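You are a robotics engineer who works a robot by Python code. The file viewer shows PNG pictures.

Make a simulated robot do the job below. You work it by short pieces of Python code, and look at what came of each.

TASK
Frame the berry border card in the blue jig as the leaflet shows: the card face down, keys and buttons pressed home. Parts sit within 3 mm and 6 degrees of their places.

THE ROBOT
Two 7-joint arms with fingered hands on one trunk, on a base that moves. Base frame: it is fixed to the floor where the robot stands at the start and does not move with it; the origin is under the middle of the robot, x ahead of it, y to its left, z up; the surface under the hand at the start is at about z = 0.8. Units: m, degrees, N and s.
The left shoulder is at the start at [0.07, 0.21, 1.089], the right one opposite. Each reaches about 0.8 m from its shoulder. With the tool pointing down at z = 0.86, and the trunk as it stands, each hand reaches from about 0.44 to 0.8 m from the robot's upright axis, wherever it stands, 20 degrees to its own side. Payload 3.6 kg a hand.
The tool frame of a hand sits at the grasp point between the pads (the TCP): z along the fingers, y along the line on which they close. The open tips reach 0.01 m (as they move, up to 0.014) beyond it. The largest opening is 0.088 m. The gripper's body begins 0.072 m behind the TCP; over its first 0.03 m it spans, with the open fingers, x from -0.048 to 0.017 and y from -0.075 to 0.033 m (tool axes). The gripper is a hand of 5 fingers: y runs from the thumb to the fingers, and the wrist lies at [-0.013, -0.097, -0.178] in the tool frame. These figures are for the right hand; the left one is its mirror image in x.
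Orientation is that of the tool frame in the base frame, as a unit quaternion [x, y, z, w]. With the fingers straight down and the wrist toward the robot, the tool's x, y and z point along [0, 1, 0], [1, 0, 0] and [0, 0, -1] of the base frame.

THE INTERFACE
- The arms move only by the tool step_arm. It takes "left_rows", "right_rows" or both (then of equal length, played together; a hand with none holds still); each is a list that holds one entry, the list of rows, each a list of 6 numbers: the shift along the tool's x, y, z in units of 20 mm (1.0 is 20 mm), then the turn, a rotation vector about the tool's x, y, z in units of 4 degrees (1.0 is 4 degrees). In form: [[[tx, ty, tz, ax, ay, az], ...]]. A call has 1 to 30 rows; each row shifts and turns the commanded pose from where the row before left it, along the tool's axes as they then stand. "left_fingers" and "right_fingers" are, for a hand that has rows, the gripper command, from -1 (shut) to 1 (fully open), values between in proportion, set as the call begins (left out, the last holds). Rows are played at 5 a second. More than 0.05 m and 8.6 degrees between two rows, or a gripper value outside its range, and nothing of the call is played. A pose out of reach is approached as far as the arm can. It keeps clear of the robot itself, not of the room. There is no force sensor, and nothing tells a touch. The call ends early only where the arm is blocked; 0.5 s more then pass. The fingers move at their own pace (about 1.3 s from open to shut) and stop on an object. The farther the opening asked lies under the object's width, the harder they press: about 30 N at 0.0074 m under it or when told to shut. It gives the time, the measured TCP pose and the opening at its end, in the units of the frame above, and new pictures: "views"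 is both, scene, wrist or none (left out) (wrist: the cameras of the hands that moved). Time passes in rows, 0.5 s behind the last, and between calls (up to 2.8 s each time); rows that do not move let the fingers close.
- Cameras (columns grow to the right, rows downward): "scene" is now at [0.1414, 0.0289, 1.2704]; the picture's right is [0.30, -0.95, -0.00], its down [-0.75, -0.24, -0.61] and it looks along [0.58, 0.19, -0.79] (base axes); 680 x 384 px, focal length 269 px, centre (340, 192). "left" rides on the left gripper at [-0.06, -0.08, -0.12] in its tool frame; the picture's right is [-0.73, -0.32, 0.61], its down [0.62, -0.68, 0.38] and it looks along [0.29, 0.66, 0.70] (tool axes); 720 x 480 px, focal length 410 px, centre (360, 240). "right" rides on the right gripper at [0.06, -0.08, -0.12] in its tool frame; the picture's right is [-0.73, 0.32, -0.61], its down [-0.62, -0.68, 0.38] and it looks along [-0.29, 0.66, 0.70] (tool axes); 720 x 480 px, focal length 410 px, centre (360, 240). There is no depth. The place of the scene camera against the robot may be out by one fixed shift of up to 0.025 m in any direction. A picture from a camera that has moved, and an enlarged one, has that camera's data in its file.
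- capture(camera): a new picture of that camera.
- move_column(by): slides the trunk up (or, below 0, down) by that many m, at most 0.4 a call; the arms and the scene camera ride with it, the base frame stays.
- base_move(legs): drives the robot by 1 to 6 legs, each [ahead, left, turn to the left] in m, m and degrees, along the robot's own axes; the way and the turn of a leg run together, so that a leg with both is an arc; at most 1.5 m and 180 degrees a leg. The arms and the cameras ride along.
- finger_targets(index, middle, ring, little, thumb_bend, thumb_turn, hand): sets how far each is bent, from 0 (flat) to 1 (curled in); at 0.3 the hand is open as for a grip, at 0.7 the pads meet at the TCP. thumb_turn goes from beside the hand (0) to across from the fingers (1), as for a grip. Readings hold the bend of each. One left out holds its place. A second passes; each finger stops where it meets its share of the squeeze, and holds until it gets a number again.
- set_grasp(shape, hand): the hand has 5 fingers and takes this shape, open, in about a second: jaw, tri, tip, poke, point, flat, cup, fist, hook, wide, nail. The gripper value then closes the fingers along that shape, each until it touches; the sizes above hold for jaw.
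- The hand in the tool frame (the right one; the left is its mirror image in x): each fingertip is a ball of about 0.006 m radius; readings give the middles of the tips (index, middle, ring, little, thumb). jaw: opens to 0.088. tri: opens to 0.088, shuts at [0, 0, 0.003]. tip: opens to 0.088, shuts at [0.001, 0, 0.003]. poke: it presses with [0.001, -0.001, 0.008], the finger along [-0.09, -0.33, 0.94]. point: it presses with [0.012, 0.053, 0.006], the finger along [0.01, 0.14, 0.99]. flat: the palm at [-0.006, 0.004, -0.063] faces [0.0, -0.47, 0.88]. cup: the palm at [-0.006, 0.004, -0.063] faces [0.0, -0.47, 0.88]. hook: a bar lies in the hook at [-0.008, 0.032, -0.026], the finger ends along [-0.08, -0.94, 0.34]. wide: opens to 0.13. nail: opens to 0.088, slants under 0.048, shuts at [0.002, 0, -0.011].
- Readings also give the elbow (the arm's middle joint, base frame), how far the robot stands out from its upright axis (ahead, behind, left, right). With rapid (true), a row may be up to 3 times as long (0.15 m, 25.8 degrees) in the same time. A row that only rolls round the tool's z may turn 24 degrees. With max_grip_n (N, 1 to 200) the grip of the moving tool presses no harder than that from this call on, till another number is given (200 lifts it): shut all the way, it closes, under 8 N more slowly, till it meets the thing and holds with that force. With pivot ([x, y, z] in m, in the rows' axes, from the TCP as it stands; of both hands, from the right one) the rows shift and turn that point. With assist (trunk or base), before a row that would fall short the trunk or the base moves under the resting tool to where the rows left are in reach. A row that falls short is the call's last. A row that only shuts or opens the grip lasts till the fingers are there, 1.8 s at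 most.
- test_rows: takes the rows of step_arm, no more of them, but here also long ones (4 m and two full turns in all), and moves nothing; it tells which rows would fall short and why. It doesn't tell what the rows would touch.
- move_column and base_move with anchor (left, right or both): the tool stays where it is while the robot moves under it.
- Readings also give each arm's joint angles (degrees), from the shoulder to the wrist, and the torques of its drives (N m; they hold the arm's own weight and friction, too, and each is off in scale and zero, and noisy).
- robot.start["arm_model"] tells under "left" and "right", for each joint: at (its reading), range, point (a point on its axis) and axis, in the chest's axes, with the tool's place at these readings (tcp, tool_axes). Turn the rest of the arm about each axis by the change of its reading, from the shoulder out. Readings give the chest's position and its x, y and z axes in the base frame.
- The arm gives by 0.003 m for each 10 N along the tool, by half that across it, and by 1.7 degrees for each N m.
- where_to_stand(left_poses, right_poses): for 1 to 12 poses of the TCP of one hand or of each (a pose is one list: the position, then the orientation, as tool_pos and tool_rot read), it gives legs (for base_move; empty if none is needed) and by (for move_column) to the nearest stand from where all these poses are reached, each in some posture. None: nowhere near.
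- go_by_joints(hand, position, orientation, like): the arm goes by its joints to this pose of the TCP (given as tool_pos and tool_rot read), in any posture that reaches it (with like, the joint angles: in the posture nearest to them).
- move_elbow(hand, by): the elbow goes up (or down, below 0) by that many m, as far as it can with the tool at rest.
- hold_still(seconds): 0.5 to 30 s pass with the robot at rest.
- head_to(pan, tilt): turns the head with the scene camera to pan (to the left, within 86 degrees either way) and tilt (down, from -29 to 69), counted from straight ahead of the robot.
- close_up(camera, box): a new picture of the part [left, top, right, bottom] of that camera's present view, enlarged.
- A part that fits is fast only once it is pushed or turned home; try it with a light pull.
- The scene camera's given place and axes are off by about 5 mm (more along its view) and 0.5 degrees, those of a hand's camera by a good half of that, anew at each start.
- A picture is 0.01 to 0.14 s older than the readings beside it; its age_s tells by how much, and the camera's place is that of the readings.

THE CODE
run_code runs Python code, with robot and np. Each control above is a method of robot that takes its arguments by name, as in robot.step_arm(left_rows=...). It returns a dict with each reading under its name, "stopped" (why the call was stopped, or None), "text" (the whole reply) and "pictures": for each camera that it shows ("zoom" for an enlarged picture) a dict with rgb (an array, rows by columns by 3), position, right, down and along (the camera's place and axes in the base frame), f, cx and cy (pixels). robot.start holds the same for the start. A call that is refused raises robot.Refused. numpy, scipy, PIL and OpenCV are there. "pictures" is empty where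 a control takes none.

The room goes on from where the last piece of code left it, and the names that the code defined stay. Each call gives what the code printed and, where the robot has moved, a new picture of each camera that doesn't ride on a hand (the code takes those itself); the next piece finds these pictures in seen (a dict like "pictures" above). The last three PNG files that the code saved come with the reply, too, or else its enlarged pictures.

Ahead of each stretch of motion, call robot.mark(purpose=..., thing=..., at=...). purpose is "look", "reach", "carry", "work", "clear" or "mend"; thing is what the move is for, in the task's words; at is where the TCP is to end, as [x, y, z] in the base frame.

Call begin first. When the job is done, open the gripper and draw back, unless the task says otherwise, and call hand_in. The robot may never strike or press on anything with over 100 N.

Request:
begin()

```text
The code runs in /workdir/runs/start0.
clock: 0.0
left_tool_pos: [0.4805, 0.3041, 1.1206]
left_tool_rot: [0.707, 0.707, -0.001, -0.001]
left_width: 0.0878
left_shape: jaw
left_bend: [0.3, 0.3, 0.3, 0.3, 0.3, 0.97]
left_fingertips: [[-0.0055, 0.0484, 0.0016], [0.0082, 0.0502, 0.003], [0.023, 0.0496, 0.0004], [0.0359, 0.0482, -0.016], [-0.0004, -0.0493, 0.0002]]
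left_joint angles: [-9.5, 124.2, 29.7, 110.2, 105.8, -62.6, 38.1]
left_joint torques: [7.32, 6.99, 5.09, -4.02, -0.24, 0.35, -0.01]
left_elbow: [0.1229, 0.4567, 1.2672]
right_tool_pos: [0.5557, -0.1183, 1.0908]
right_tool_rot: [0.707, 0.707, -0.001, -0.001]
right_width: 0.0874
right_shape: jaw
right_bend: [0.3, 0.3, 0.3, 0.3, 0.3, 0.97]
right_fingertips: [[0.0057, 0.0489, 0.0025], [-0.0095, 0.0504, 0.0035], [-0.0228, 0.0496, 0.0001], [-0.0362, 0.0486, -0.0164], [-0.0003, -0.0496, 0.0014]]
right_joint angles: [119.2, 37.3, -95.5, 98.9, -97.8, 80.9, -117.6]
right_joint torques: [12.62, -1.86, 5.52, -1.57, -0.56, -0.2, -0.02]
right_elbow: [0.3023, -0.3734, 1.2125]
trunk travel left (down, up): [-0.625, 0.315]
robot x, y, heading: [-0.0005, -0.0041, -0.0]
stands out: [0.62, 0.267, 0.535, 0.439]
chest position: [0.0026, 0.0005, 1.0884]
chest axes: [[1.0, 0.0, -0.0025], [0.0, 1.0, -0.0006], [0.0025, 0.0006, 1.0]]
head pan, tilt: [17.7, 52.1]
at 0 s; pictures: scene
```

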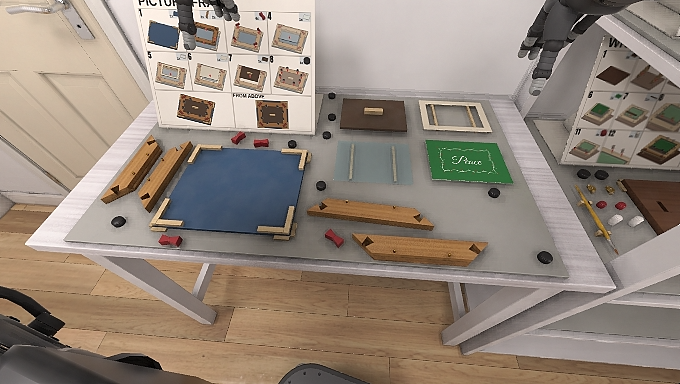

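```python
from PIL import Image
print(robot.start.keys())
print(robot.start['arm_model'])
p=robot.start['pictures']['scene']
print({k:v for k,v in p.items() if k!='rgb'})
def save(p,name):
    Image.fromarray(np.asarray(p['rgb']).astype('uint8')).save(name)
r=robot.close_up(camera='scene',box=[135,0,325,140])
print(r.keys(), r['text'])
save(r['pictures']['zoom'],'a.png')
r=robot.close_up(camera='scene',box=[80,110,340,260])
save(r['pictures']['zoom'],'b.png')
r=robot.close_up(camera='scene',box=[300,80,570,280])
save(r['pictures']['zoom'],'c.png')
```

```text
dict_keys(['stopped', 'text', 'clock', 'left_tool_pos', 'left_tool_rot', 'left_width', 'left_shape', 'left_bend', 'left_fingertips', 'left_joint angles', 'left_joint torques', 'left_elbow', 'right_tool_pos', 'right_tool_rot', 'right_width', 'right_shape', 'right_bend', 'right_fingertips', 'right_joint angles', 'right_joint torques', 'right_elbow', 'trunk travel left (down, up)', 'robot x, y, heading', 'stands out', 'chest position', 'chest axes', 'head pan, tilt', 'pictures', 'arm_model'])
{'left': {'at': [-9.51, 124.17, 29.72, 110.19, 105.79, -62.58, 38.07], 'range': [[-66.0, 170.0], [-23.0, 147.0], [-147.0, 147.0], [2.0, 144.0], [-164.0, 164.0], [-81.0, 81.0], [-172.0, 172.0]], 'point': [[0.0673, 0.1417, 0.0004], [0.0673, 0.2096, 0.0004], [0.0757, 0.2858, 0.0515], [0.1222, 0.4552, 0.1783], [0.2118, 0.4241, 0.2012], [0.3773, 0.3158, 0.2122], [0.4105, 0.3158, 0.1684]], 'axis': [[0.0, -1.0, -0.0006], [0.9867, 0.0001, -0.1627], [-0.0914, -0.827, -0.5547], [0.3722, 0.4883, -0.7893], [-0.8353, 0.5469, -0.0555], [-0.4906, -0.7872, -0.3736], [-0.6048, -0.001, 0.7964]], 'slides': [False, False, False, False, False, False, False], 'tcp': [0.4748, 0.3033, 0.0348], 'tool_axes': [[-0.0006, 1.0, 0.0008], [1.0, 0.0006, 0.0038],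 [0.0038, 0.0008, -1.0]]}, 'right': {'at': [119.23, 37.35, -95.46, 98.87, -97.83, 80.9, -117.56], 'range': [[-66.0, 170.0], [-23.0, 147.0], [-147.0, 147.0], [2.0, 144.0], [-164.0, 164.0], [-81.0, 81.0], [-172.0, 172.0]], 'point': [[0.0673, -0.143, 0.0002], [0.0673, -0.2109, 0.0002], [0.131, -0.2668, 0.036], [0.2965, -0.3741, 0.1259], [0.3618, -0.3064, 0.1522], [0.4527, -0.1331, 0.1821], [0.486, -0.133, 0.1383]], 'axis': [[0.0, -1.0, -0.0006], [0.4905, 0.0005, -0.8714], [0.6928, -0.6069, 0.3896], [-0.4379, 0.0752, 0.8959], [0.4593, 0.8753, 0.1511], [-0.7059, 0.463, -0.5361], [0.605, 0.0006, -0.7962]], 'slides': [False, False, False, False, False, False, False], 'tcp': [0.5503, -0.1204, 0.0047], 'tool_axes': [[-0.0001, 1.0, 0.0007], [1.0, 0.0001, 0.004], [0.004, 0.0007, -1.0]]}}
{'position': array([0.1414, 0.0289, 1.2704]), 'right': array([ 3.038e-01, -9.527e-01, -2.000e-04]), 'down': array([-0.7529, -0.2399, -0.6128]), 'along': array([ 0.5838,  0.1863, -0.7902]), 'f': 268.6, 'cx': 340.0, 'cy': 192.0, 'age_s': 0.081}
dict_keys(['stopped', 'text', '2.74 times; it has an f, cx and cy of its own', 'pictures']) 2.74 times; it has an f, cx and cy of its own
at 0 s; pictures: a.png, b.png, c.png
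```

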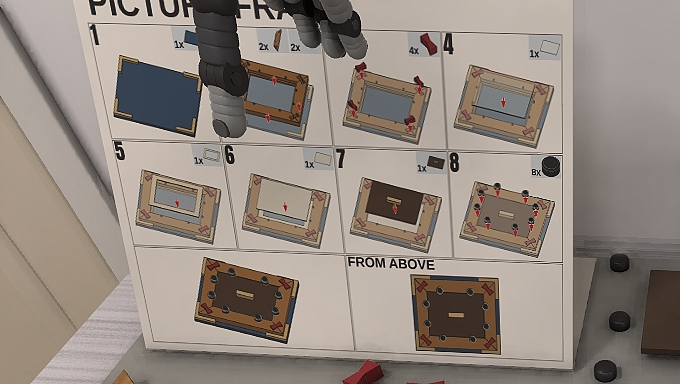

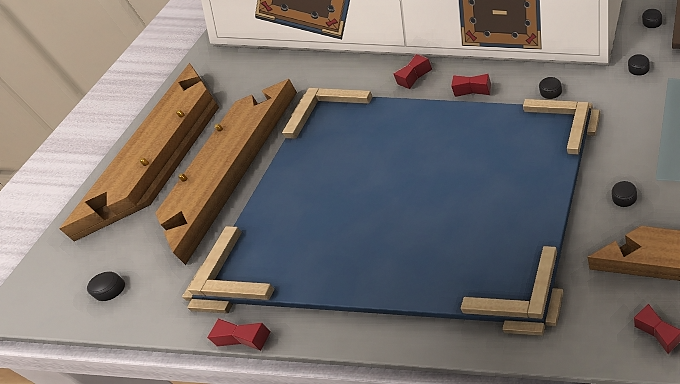

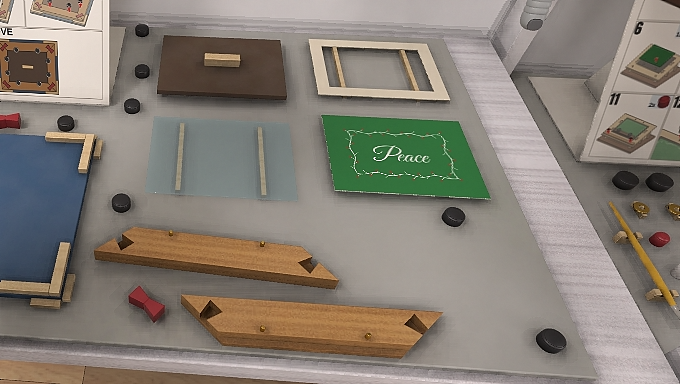

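```python
def zoom(box,name=None,cam='scene'):
    r=robot.close_up(camera=cam,box=box)
    p=r['pictures']['zoom']
    if name: save(p,name)
    return p
zoom([140,0,240,56],'a.png')
zoom([220,0,320,56],'b.png')
zoom([140,45,240,101],'c.png')
```

```text
at 0 s; pictures: a.png, b.png, c.png
```

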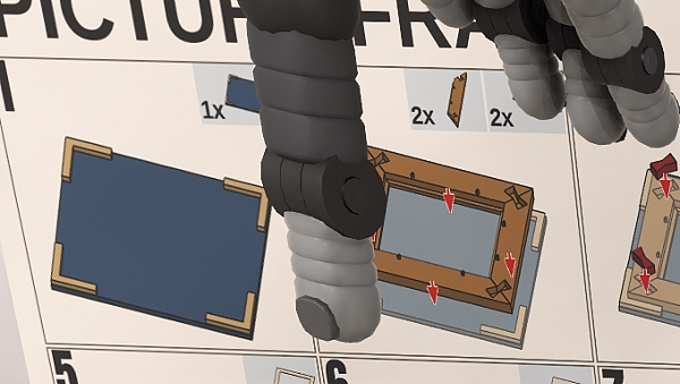

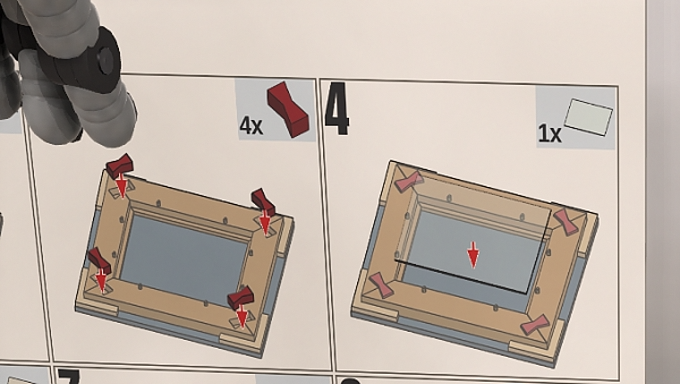

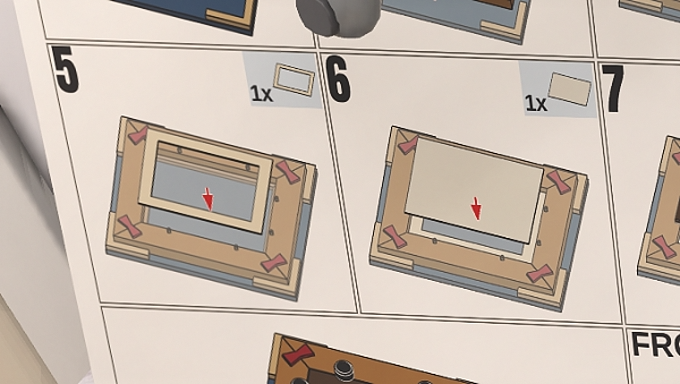

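```python
zoom([220,48,320,104],'a.png')
zoom([165,85,245,130],'b.png')
zoom([232,88,312,133],'c.png')
```

```text
at 0 s; pictures: a.png, b.png, c.png
```

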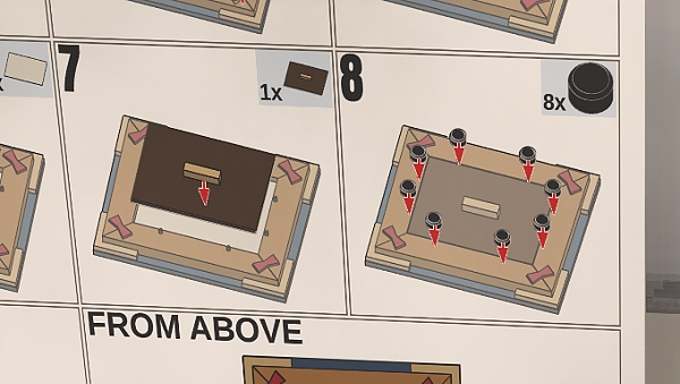

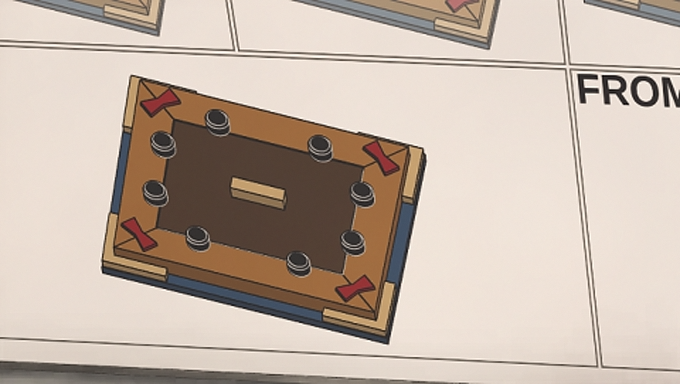

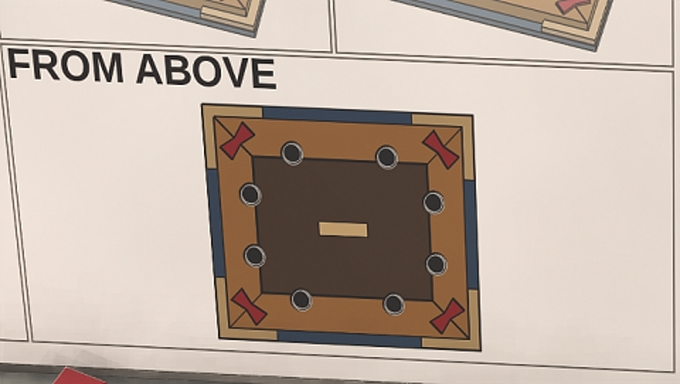

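```python
S0=robot.capture(camera='scene')['pictures']['scene']
r=robot.capture(camera='left'); L0=r['pictures']['left']; save(L0,'a.png')
r=robot.capture(camera='right'); R0=r['pictures']['right']; save(R0,'b.png')
for p in (S0,L0,R0): print({k:v for k,v in p.items() if k!='rgb'})
zoom([410,125,520,195],'c.png')
```

```text
{'position': array([0.1414, 0.0289, 1.2704]), 'right': array([ 3.038e-01, -9.527e-01, -2.000e-04]), 'down': array([-0.7529, -0.2399, -0.6128]), 'along': array([ 0.5838,  0.1863, -0.7902]), 'f': 268.6, 'cx': 340.0, 'cy': 192.0, 'age_s': 0.081}
{'position': array([0.4009, 0.2439, 1.2412]), 'right': array([-0.3236, -0.7253, -0.6076]), 'down': array([-0.6809,  0.6244, -0.3828]), 'along': array([ 0.657 ,  0.2899, -0.6959]), 'f': 410.1, 'cx': 360.0, 'cy': 240.0, 'age_s': 0.065}
{'position': array([ 0.4761, -0.0587,  1.2104]), 'right': array([ 0.3235, -0.726 ,  0.6068]), 'down': array([-0.6824, -0.6233, -0.382 ]), 'along': array([ 0.6555, -0.2904, -0.6971]), 'f': 410.1, 'cx': 360.0, 'cy': 240.0, 'age_s': 0.091}
at 0 s; pictures: a.png, b.png, c.png
```

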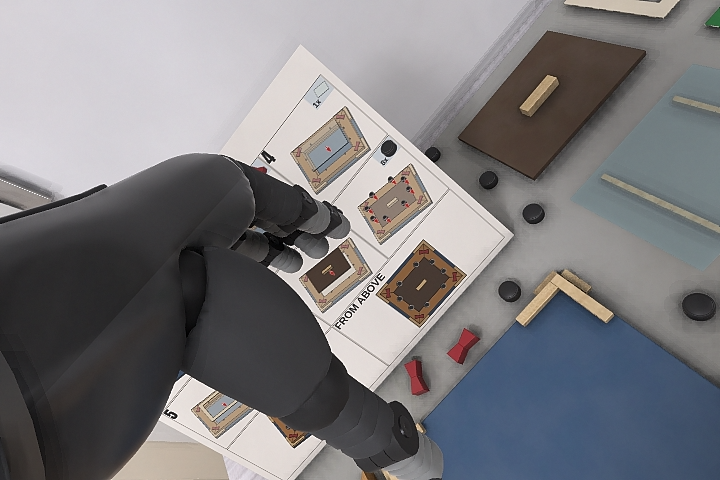

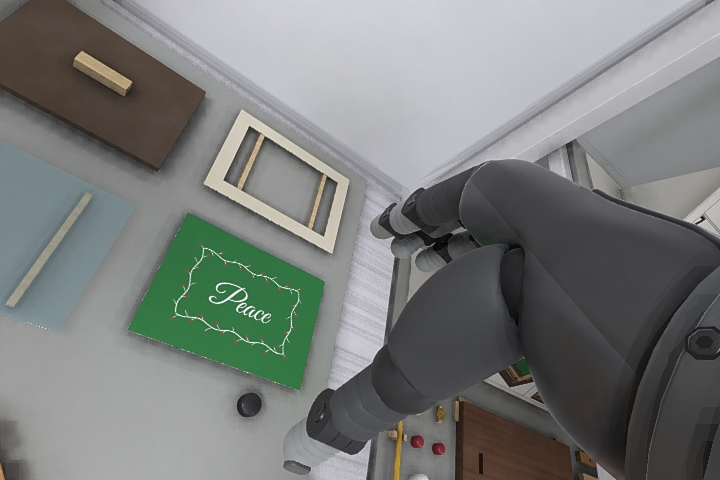

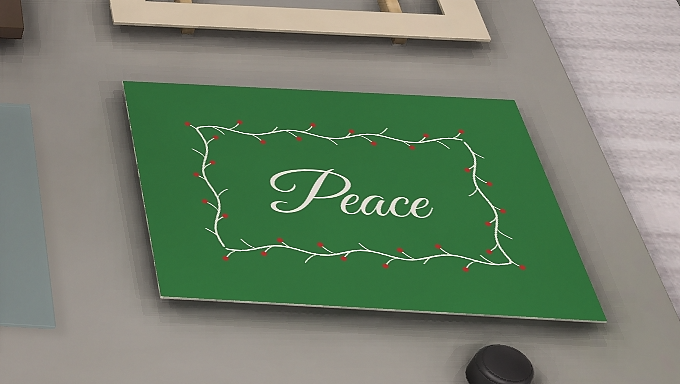

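```python
import cv2, time, pickle
from scipy.spatial.transform import Rotation as Rot
def ray(p,u,v):
    d=np.array(p['right'])*(u-p['cx'])/p['f']+np.array(p['down'])*(v-p['cy'])/p['f']+np.array(p['along'])
    return np.array(p['position']),d/np.linalg.norm(d)
def onz(p,u,v,z):
    o,d=ray(p,u,v); return o+d*(z-o[2])/d[2]
def proj(p,X):
    X=np.atleast_2d(X)-np.array(p['position'])
    z=X@np.array(p['along'])
    return np.stack([p['cx']+p['f']*(X@np.array(p['right']))/z,p['cy']+p['f']*(X@np.array(p['down']))/z],-1)
t=time.time()
z=zoom([100,100,213.33,164])
print(time.time()-t,{k:v for k,v in z.items() if k!='rgb'},z['rgb'].shape)
z=zoom([100,100,220,180],cam='left')
print(time.time()-t,{k:v for k,v in z.items() if k!='rgb'},z['rgb'].shape)
z=zoom([100,100,270,196])
print(time.time()-t,{k:v for k,v in z.items() if k!='rgb'},z['rgb'].shape)
import os; print(os.getcwd(), os.listdir('.'))
```

```text
1.0944149494171143 {'position': array([0.1414, 0.0289, 1.2704]), 'right': array([ 3.038e-01, -9.527e-01, -2.000e-04]), 'down': array([-0.7529, -0.2399, -0.6128]), 'along': array([ 0.5838,  0.1863, -0.7902]), 'f': 1611.4, 'cx': 1440.1, 'cy': 552.0, 'age_s': 0.081} (384, 680, 3)
1.9320635795593262 {'position': array([0.4009, 0.2439, 1.2412]), 'right': array([-0.3236, -0.7253, -0.6076]), 'down': array([-0.6809,  0.6244, -0.3828]), 'along': array([ 0.657 ,  0.2899, -0.6959]), 'f': 2460.5, 'cx': 1560.0, 'cy': 840.0, 'age_s': 0.065} (480, 720, 3)
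2.658310651779175 {'position': array([0.1414, 0.0289, 1.2704]), 'right': array([ 3.038e-01, -9.527e-01, -2.000e-04]), 'down': array([-0.7529, -0.2399, -0.6128]), 'along': array([ 0.5838,  0.1863, -0.7902]), 'f': 1074.3, 'cx': 960.0, 'cy': 368.0, 'age_s': 0.081} (384, 680, 3)
/workdir/runs/start0 ['now.json', '.link', '.new', 'a.png', '.mark', 'c.png', '.shown', 'printed.txt', 'pics', 'b.png']
at 0 s; pictures: 015_zoom.png, 016_zoom.png, 017_zoom.png
```

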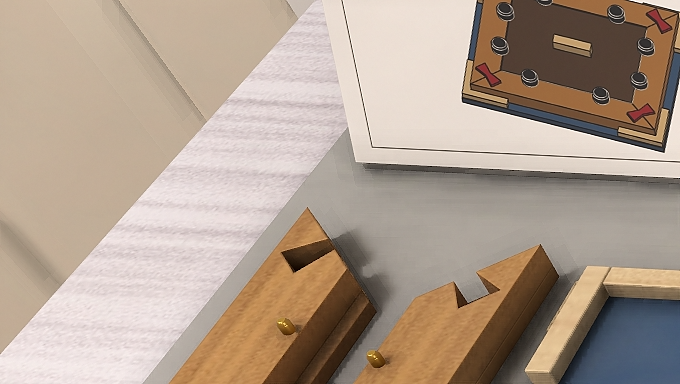

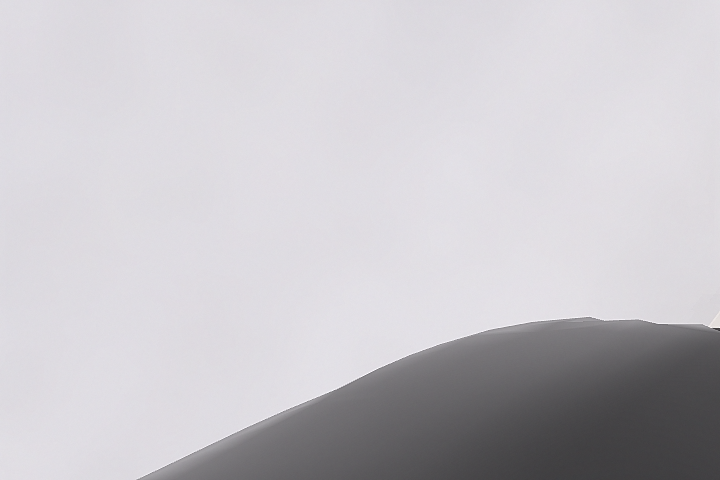

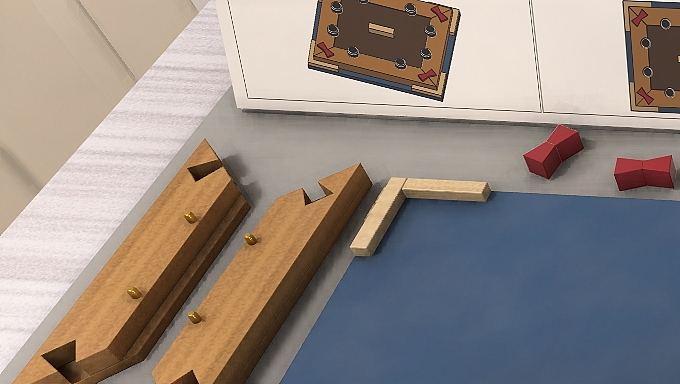

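```python
def mosaic(cam,box,k=6):
    W,H=(680,384) if cam=='scene' else (720,480)
    l,t,r_,b=box
    tw,th=W/k,H/k
    sw,sh=int(tw),int(th)
    out=np.zeros((int((b-t)*k),int((r_-l)*k),3),np.uint8)
    base=None
    for y in range(t,b,sh):
        for x in range(l,r_,sw):
            x0=min(x,W-int(np.ceil(tw))); y0=min(y,H-int(np.ceil(th)))
            z=zoom([x0,y0,x0+tw,y0+th],cam=cam)
            ox=int(round((W/2-l)*k-z['cx'])); oy=int(round((H/2-t)*k-z['cy']))
            im=np.asarray(z['rgb'])
            xs,ys=max(ox,0),max(oy,0); xe,ye=min(ox+W,out.shape[1]),min(oy+H,out.shape[0])
            out[ys:ye,xs:xe]=im[ys-oy:ye-oy,xs-ox:xe-ox]
            base=z
    p={kk:base[kk] for kk in ('position','right','down','along')}
    p.update(f=(268.57 if cam=='scene' else 410.08)*k,cx=(W/2-l)*k,cy=(H/2-t)*k,rgb=out,cam=cam)
    return p
def topview(p,z,xr,yr,res=0.0005,grid=0.05,name=None):
    # image: up = +x, left = +y
    xs=np.arange(xr[1],xr[0],-res)-res/2; ys=np.arange(yr[1],yr[0],-res)-res/2
    X,Y=np.meshgrid(xs,ys,indexing='ij')
    uv=proj(p,np.stack([X.ravel(),Y.ravel(),np.full(X.size,z)],1)).reshape(X.shape+(2,)).astype(np.float32)-0.5
    im=cv2.remap(np.asarray(p['rgb']).astype(np.uint8),uv[...,0],uv[...,1],cv2.INTER_CUBIC)
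    if grid:
        ov=im.copy()
        for gx in np.arange(np.ceil(xr[0]/grid)*grid,xr[1],grid):
            v=int(round((xr[1]-gx)/res)); cv2.line(ov,(0,v),(im.shape[1],v),(255,255,0),1)
        for gy in np.arange(np.ceil(yr[0]/grid)*grid,yr[1],grid):
            u=int(round((yr[1]-gy)/res)); cv2.line(ov,(u,0),(u,im.shape[0]),(255,255,0),1)
        im=cv2.addWeighted(im,0.7,ov,0.3,0)
        for gx in np.arange(np.ceil(xr[0]/grid)*grid,xr[1],grid):
            v=int(round((xr[1]-gx)/res)); cv2.putText(im,'%.3f'%gx,(2,v-2),0,0.38,(255,255,0),1)
        for gy in np.arange(np.ceil(yr[0]/grid)*grid,yr[1],grid):
            u=int(round((yr[1]-gy)/res)); cv2.putText(im,'%.3f'%gy,(u+2,10),0,0.38,(255,255,0),1)
    if name: Image.fromarray(im).save(name)
    return im
MS0=mosaic('scene',[60,0,625,320])
ML0=mosaic('left',[360,0,720,480])
MR0=mosaic('right',[0,0,480,480])
pickle.dump((MS0,ML0,MR0),open('m0.pkl','wb'))
topview(MS0,0.8,(0.3,0.9),(-0.4,0.8),res=0.0008,name='a.png')
topview(ML0,0.8,(0.3,0.9),(-0.4,0.8),res=0.0008,name='b.png')
topview(MR0,0.8,(0.3,0.9),(-0.4,0.8),res=0.0008,name='c.png')
```

```text
at 0 s; pictures: a.png, b.png, c.png
```

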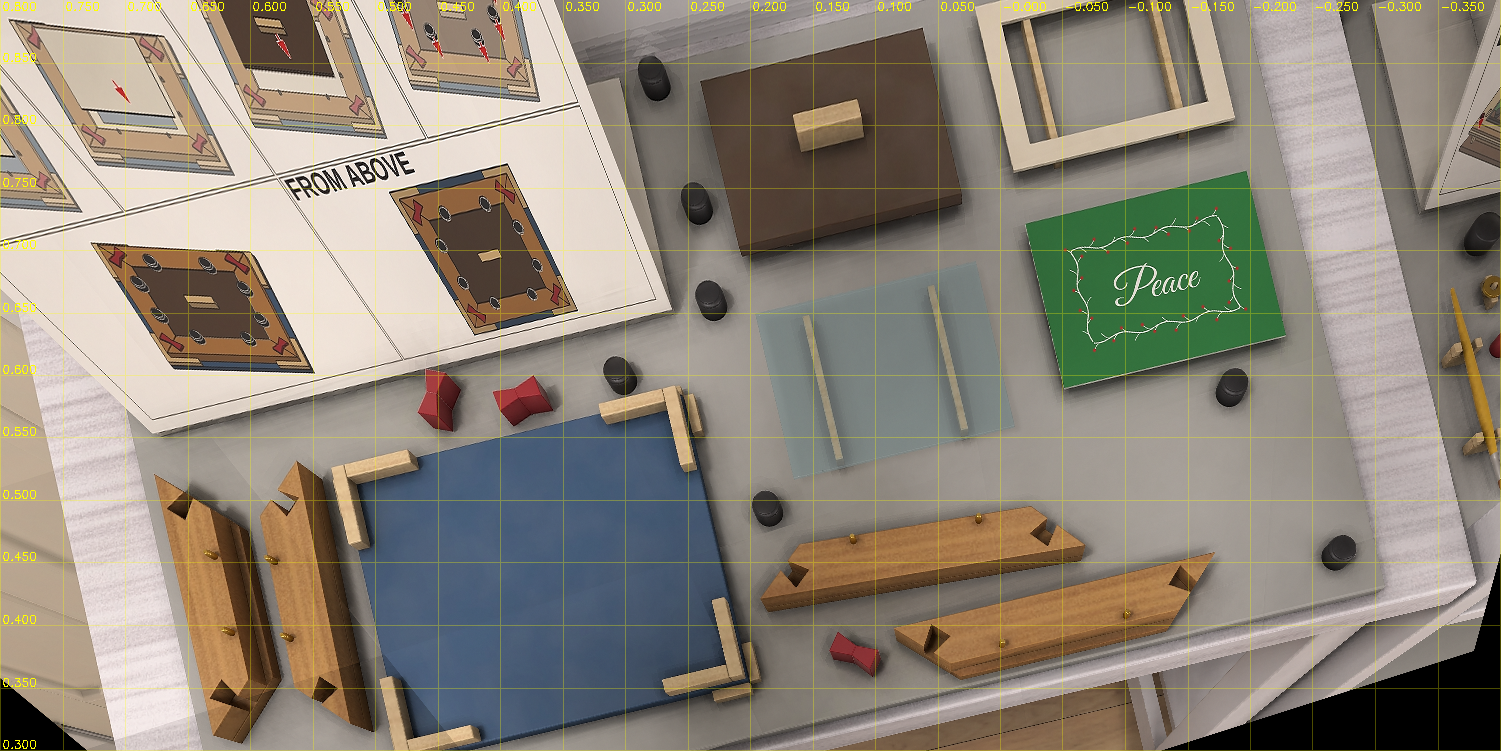

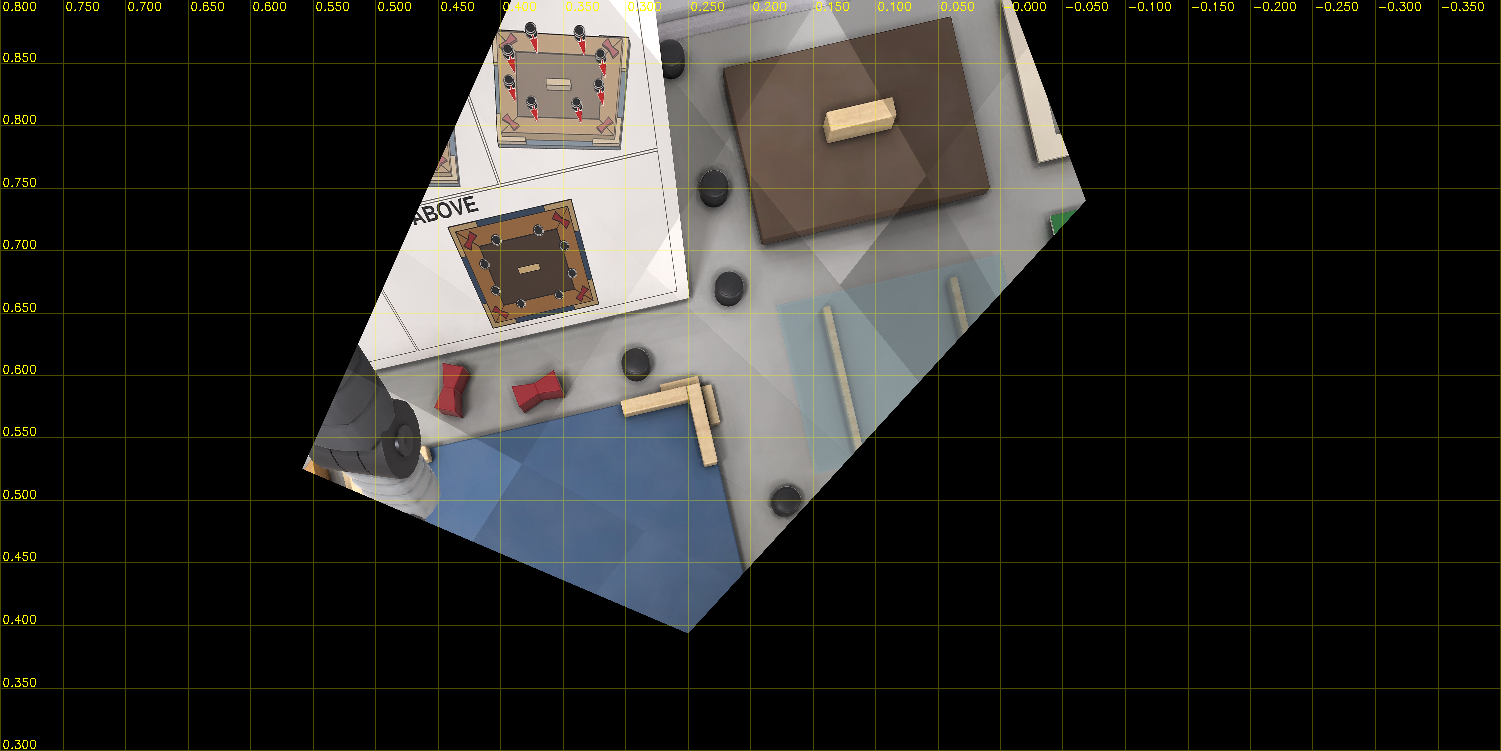

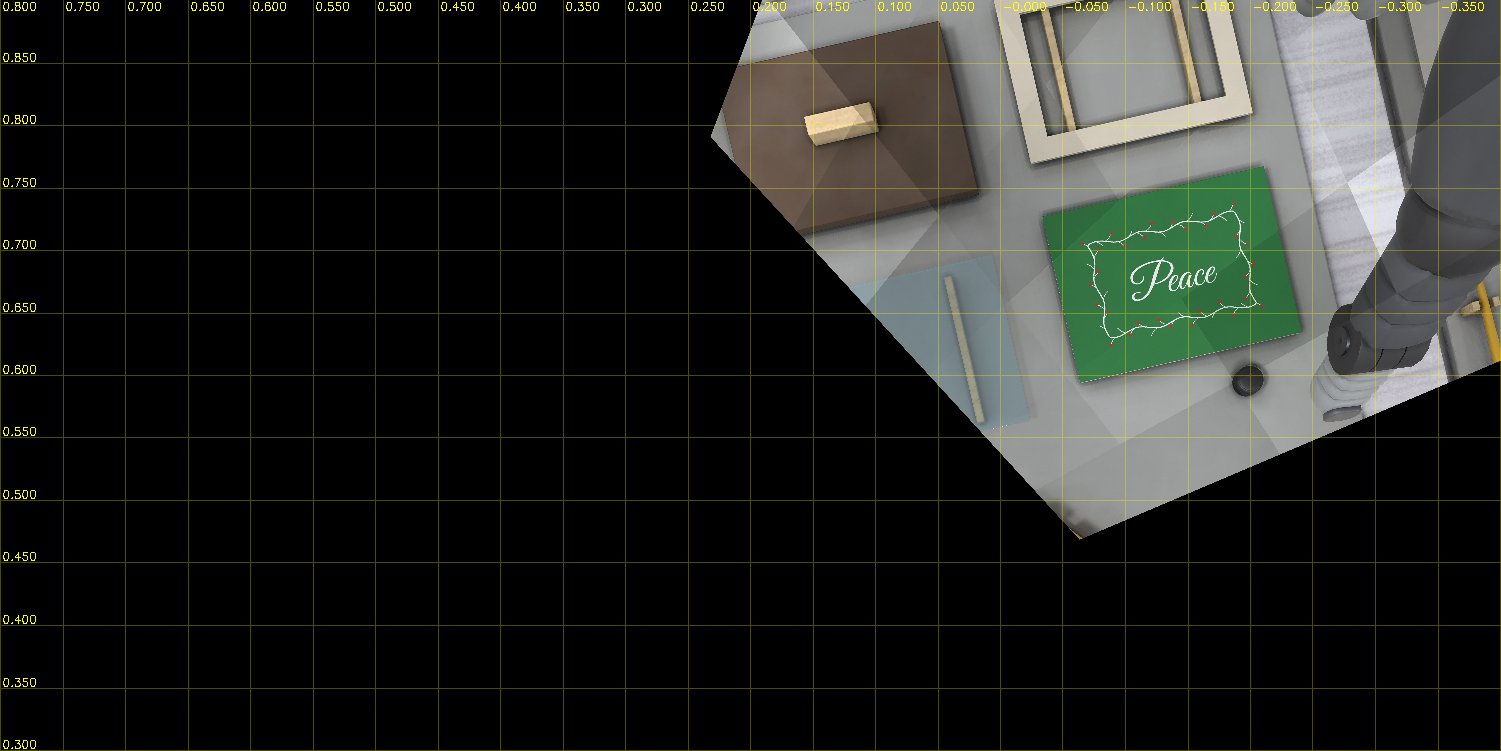

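```python
def crop(p,box,s=1.0,name=None,step=None,pts=None,lines=None):
    l,t,r_,b=[int(v) for v in box]
    im=np.asarray(p['rgb']).astype(np.uint8)
    H,W=im.shape[:2]
    l=max(l,0);t=max(t,0);r_=min(r_,W);b=min(b,H)
    im=cv2.resize(im[t:b,l:r_],None,fx=s,fy=s,interpolation=cv2.INTER_CUBIC if s>=1 else cv2.INTER_AREA)
    im=np.ascontiguousarray(im)
    if step:
        for u in range(int(np.ceil(l/step))*step,r_,step):
            x=int((u-l)*s); cv2.line(im,(x,0),(x,8),(255,255,0),1); cv2.putText(im,str(u),(x+2,18),0,0.38,(255,255,0),1)
        for v in range(int(np.ceil(t/step))*step,b,step):
            y=int((v-t)*s); cv2.line(im,(0,y),(8,y),(255,255,0),1); cv2.putText(im,str(v),(10,y+4),0,0.38,(255,255,0),1)
    if lines is not None:
        for a,bb in lines:
            a=(np.array(a)-[l,t])*s-0.5; bb=(np.array(bb)-[l,t])*s-0.5
            cv2.line(im,tuple(int(round(v*16)) for v in a),tuple(int(round(v*16)) for v in bb),(0,255,255),1,cv2.LINE_AA,4)
    if pts is not None:
        for q in pts:
            q=(np.array(q)-[l,t])*s-0.5
            cv2.drawMarker(im,(int(round(q[0])),int(round(q[1]))),(0,255,0),cv2.MARKER_CROSS,9,1)
    if name: Image.fromarray(im).save(name)
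    return im
crop(MS0,[150,750,1050,1550],1.5,'a.png')
crop(MS0,[900,700,1800,1500],1.5,'b.png')
crop(MS0,[1400,1100,2700,1700],1.0,'c.png')
```

```text
at 0 s; pictures: a.png, b.png, c.png
```

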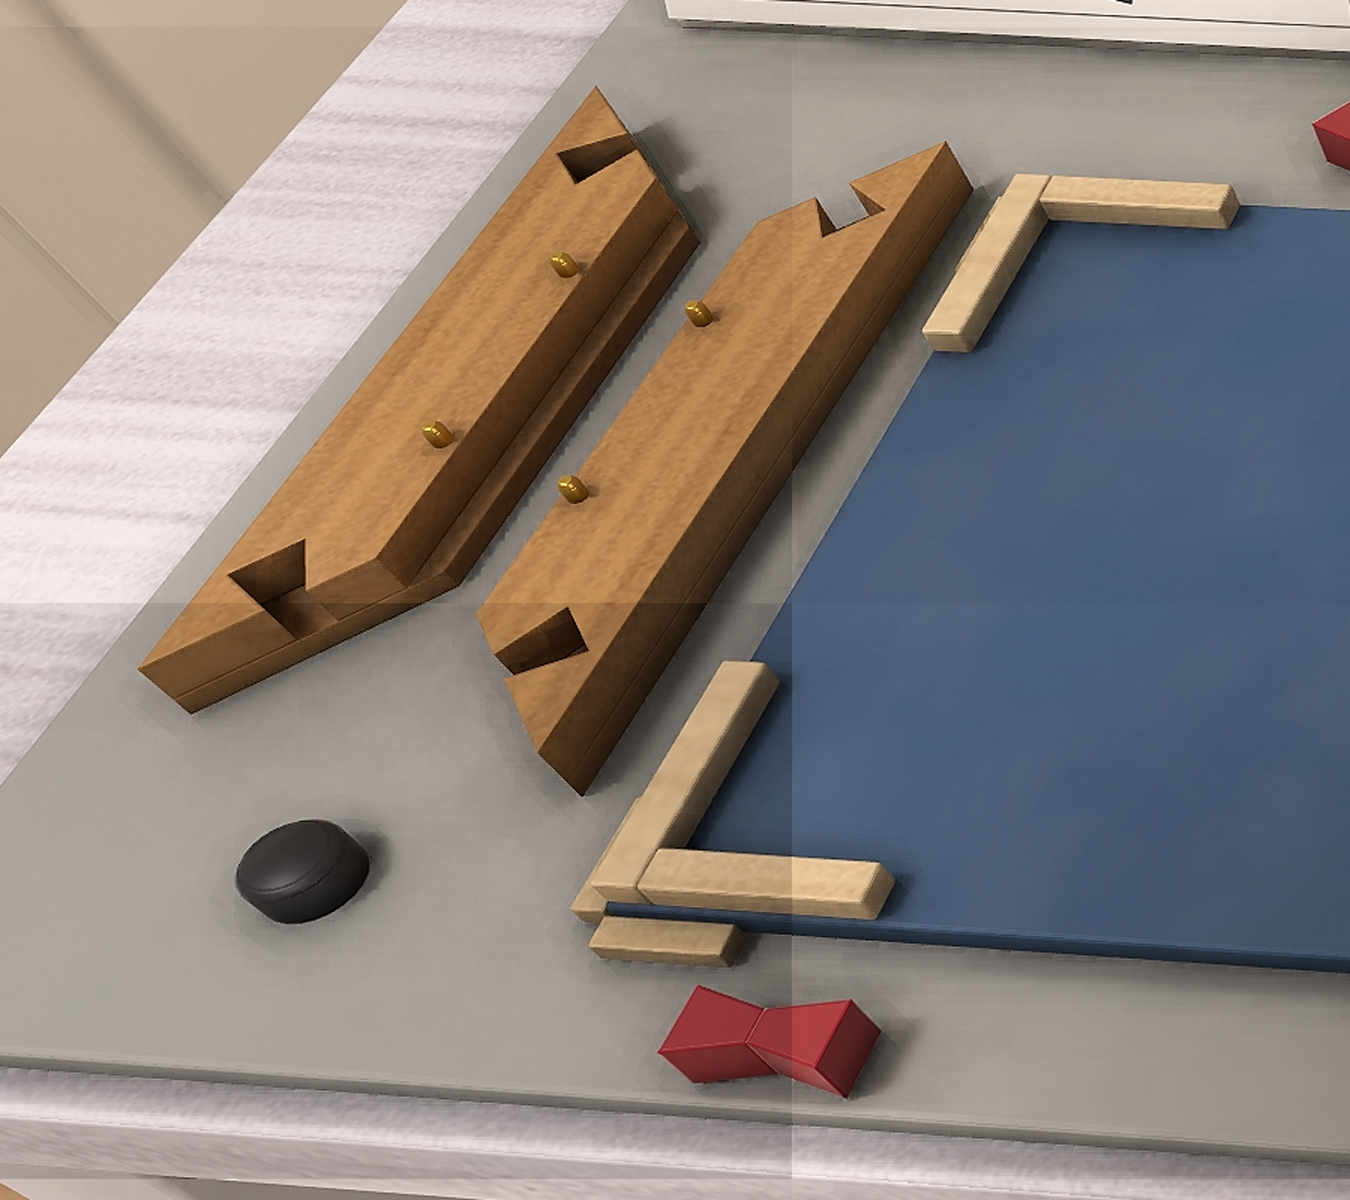

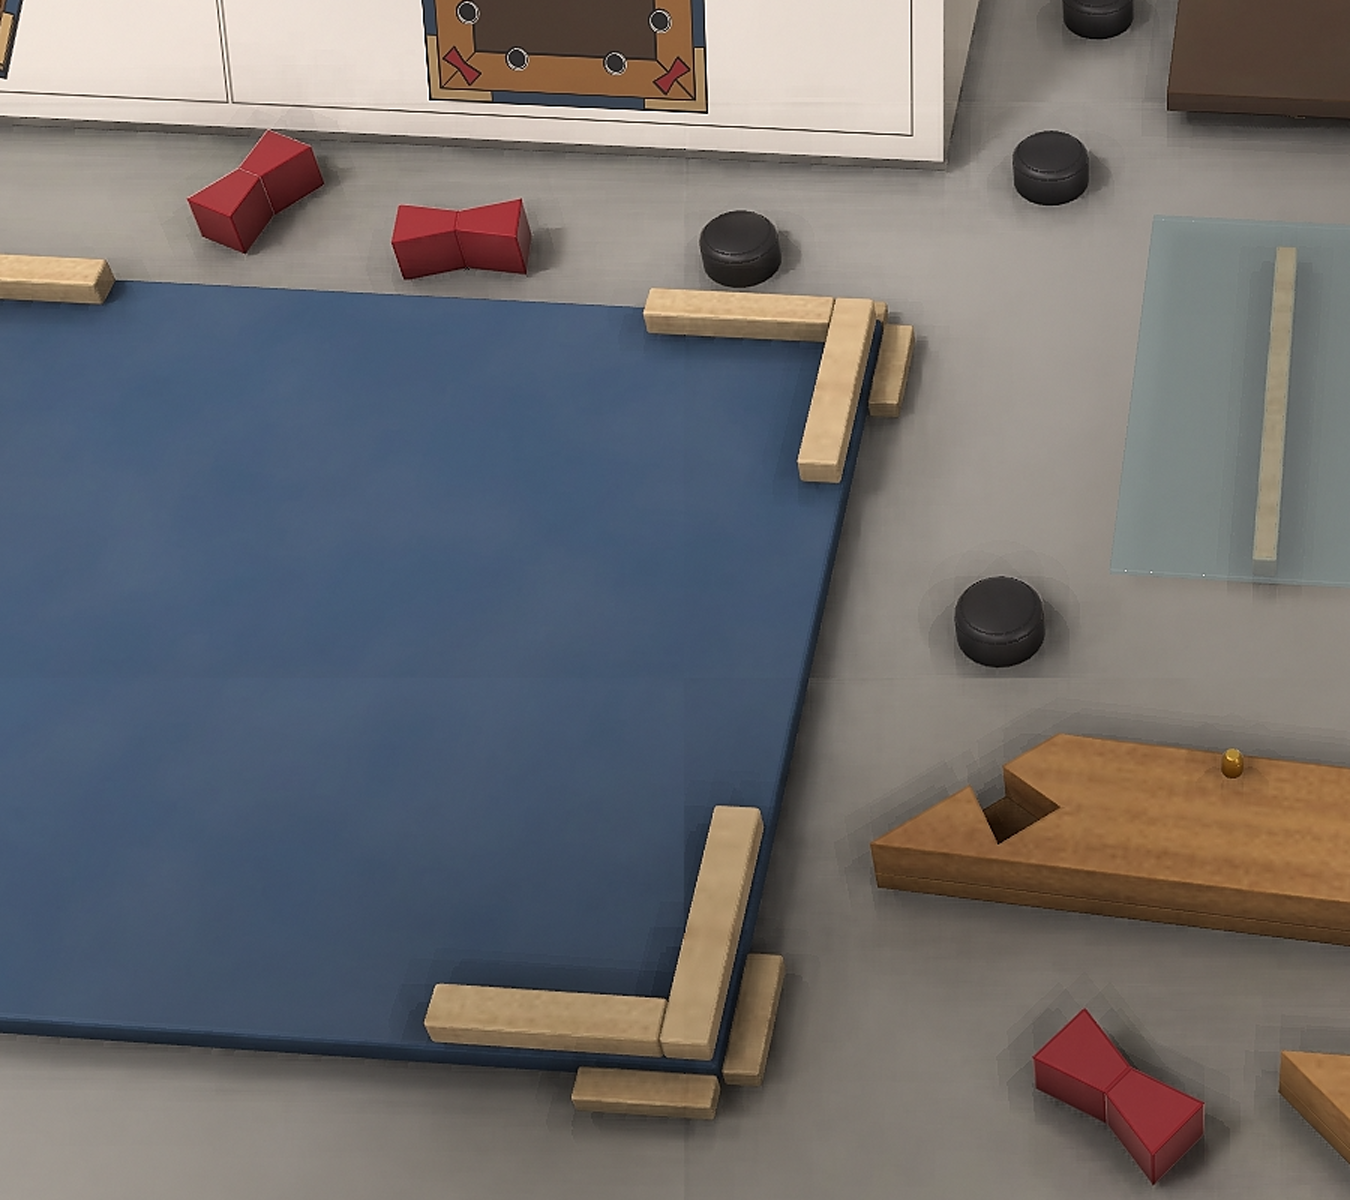

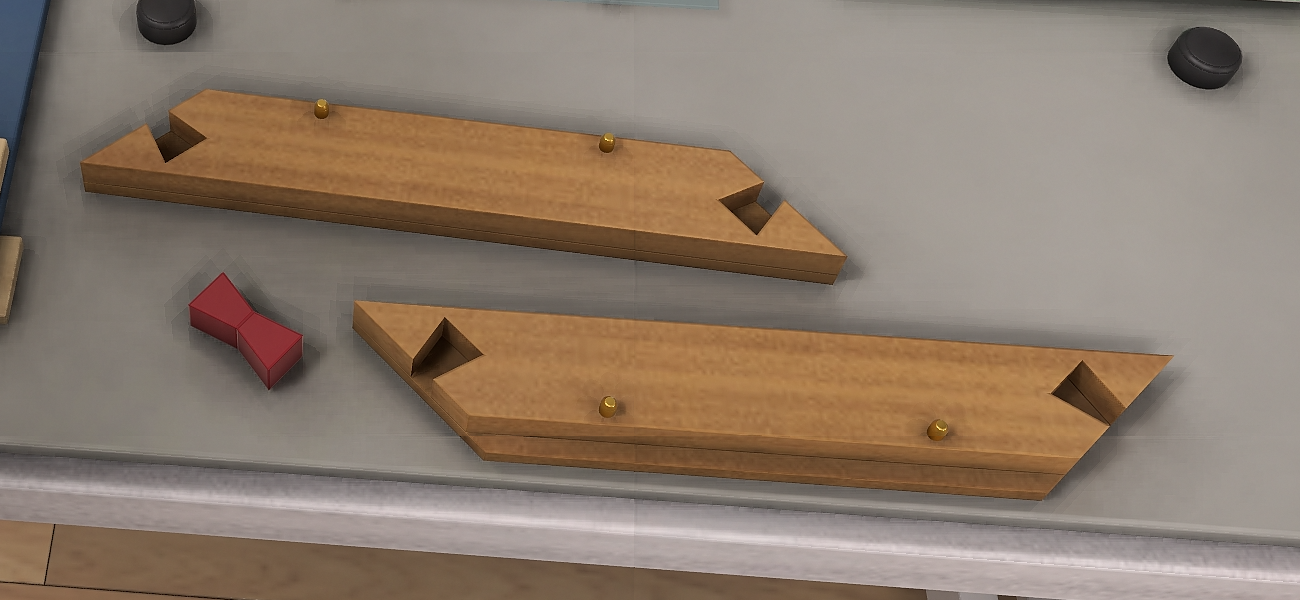

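```python
crop(MS0,[1500,500,2200,1150],2,'a.png')
crop(MS0,[2100,550,2800,1200],2,'b.png')
crop(MS0,[1500,500,3300,1700],0.75,'c.png')
```

```text
at 0 s; pictures: a.png, b.png, c.png
```

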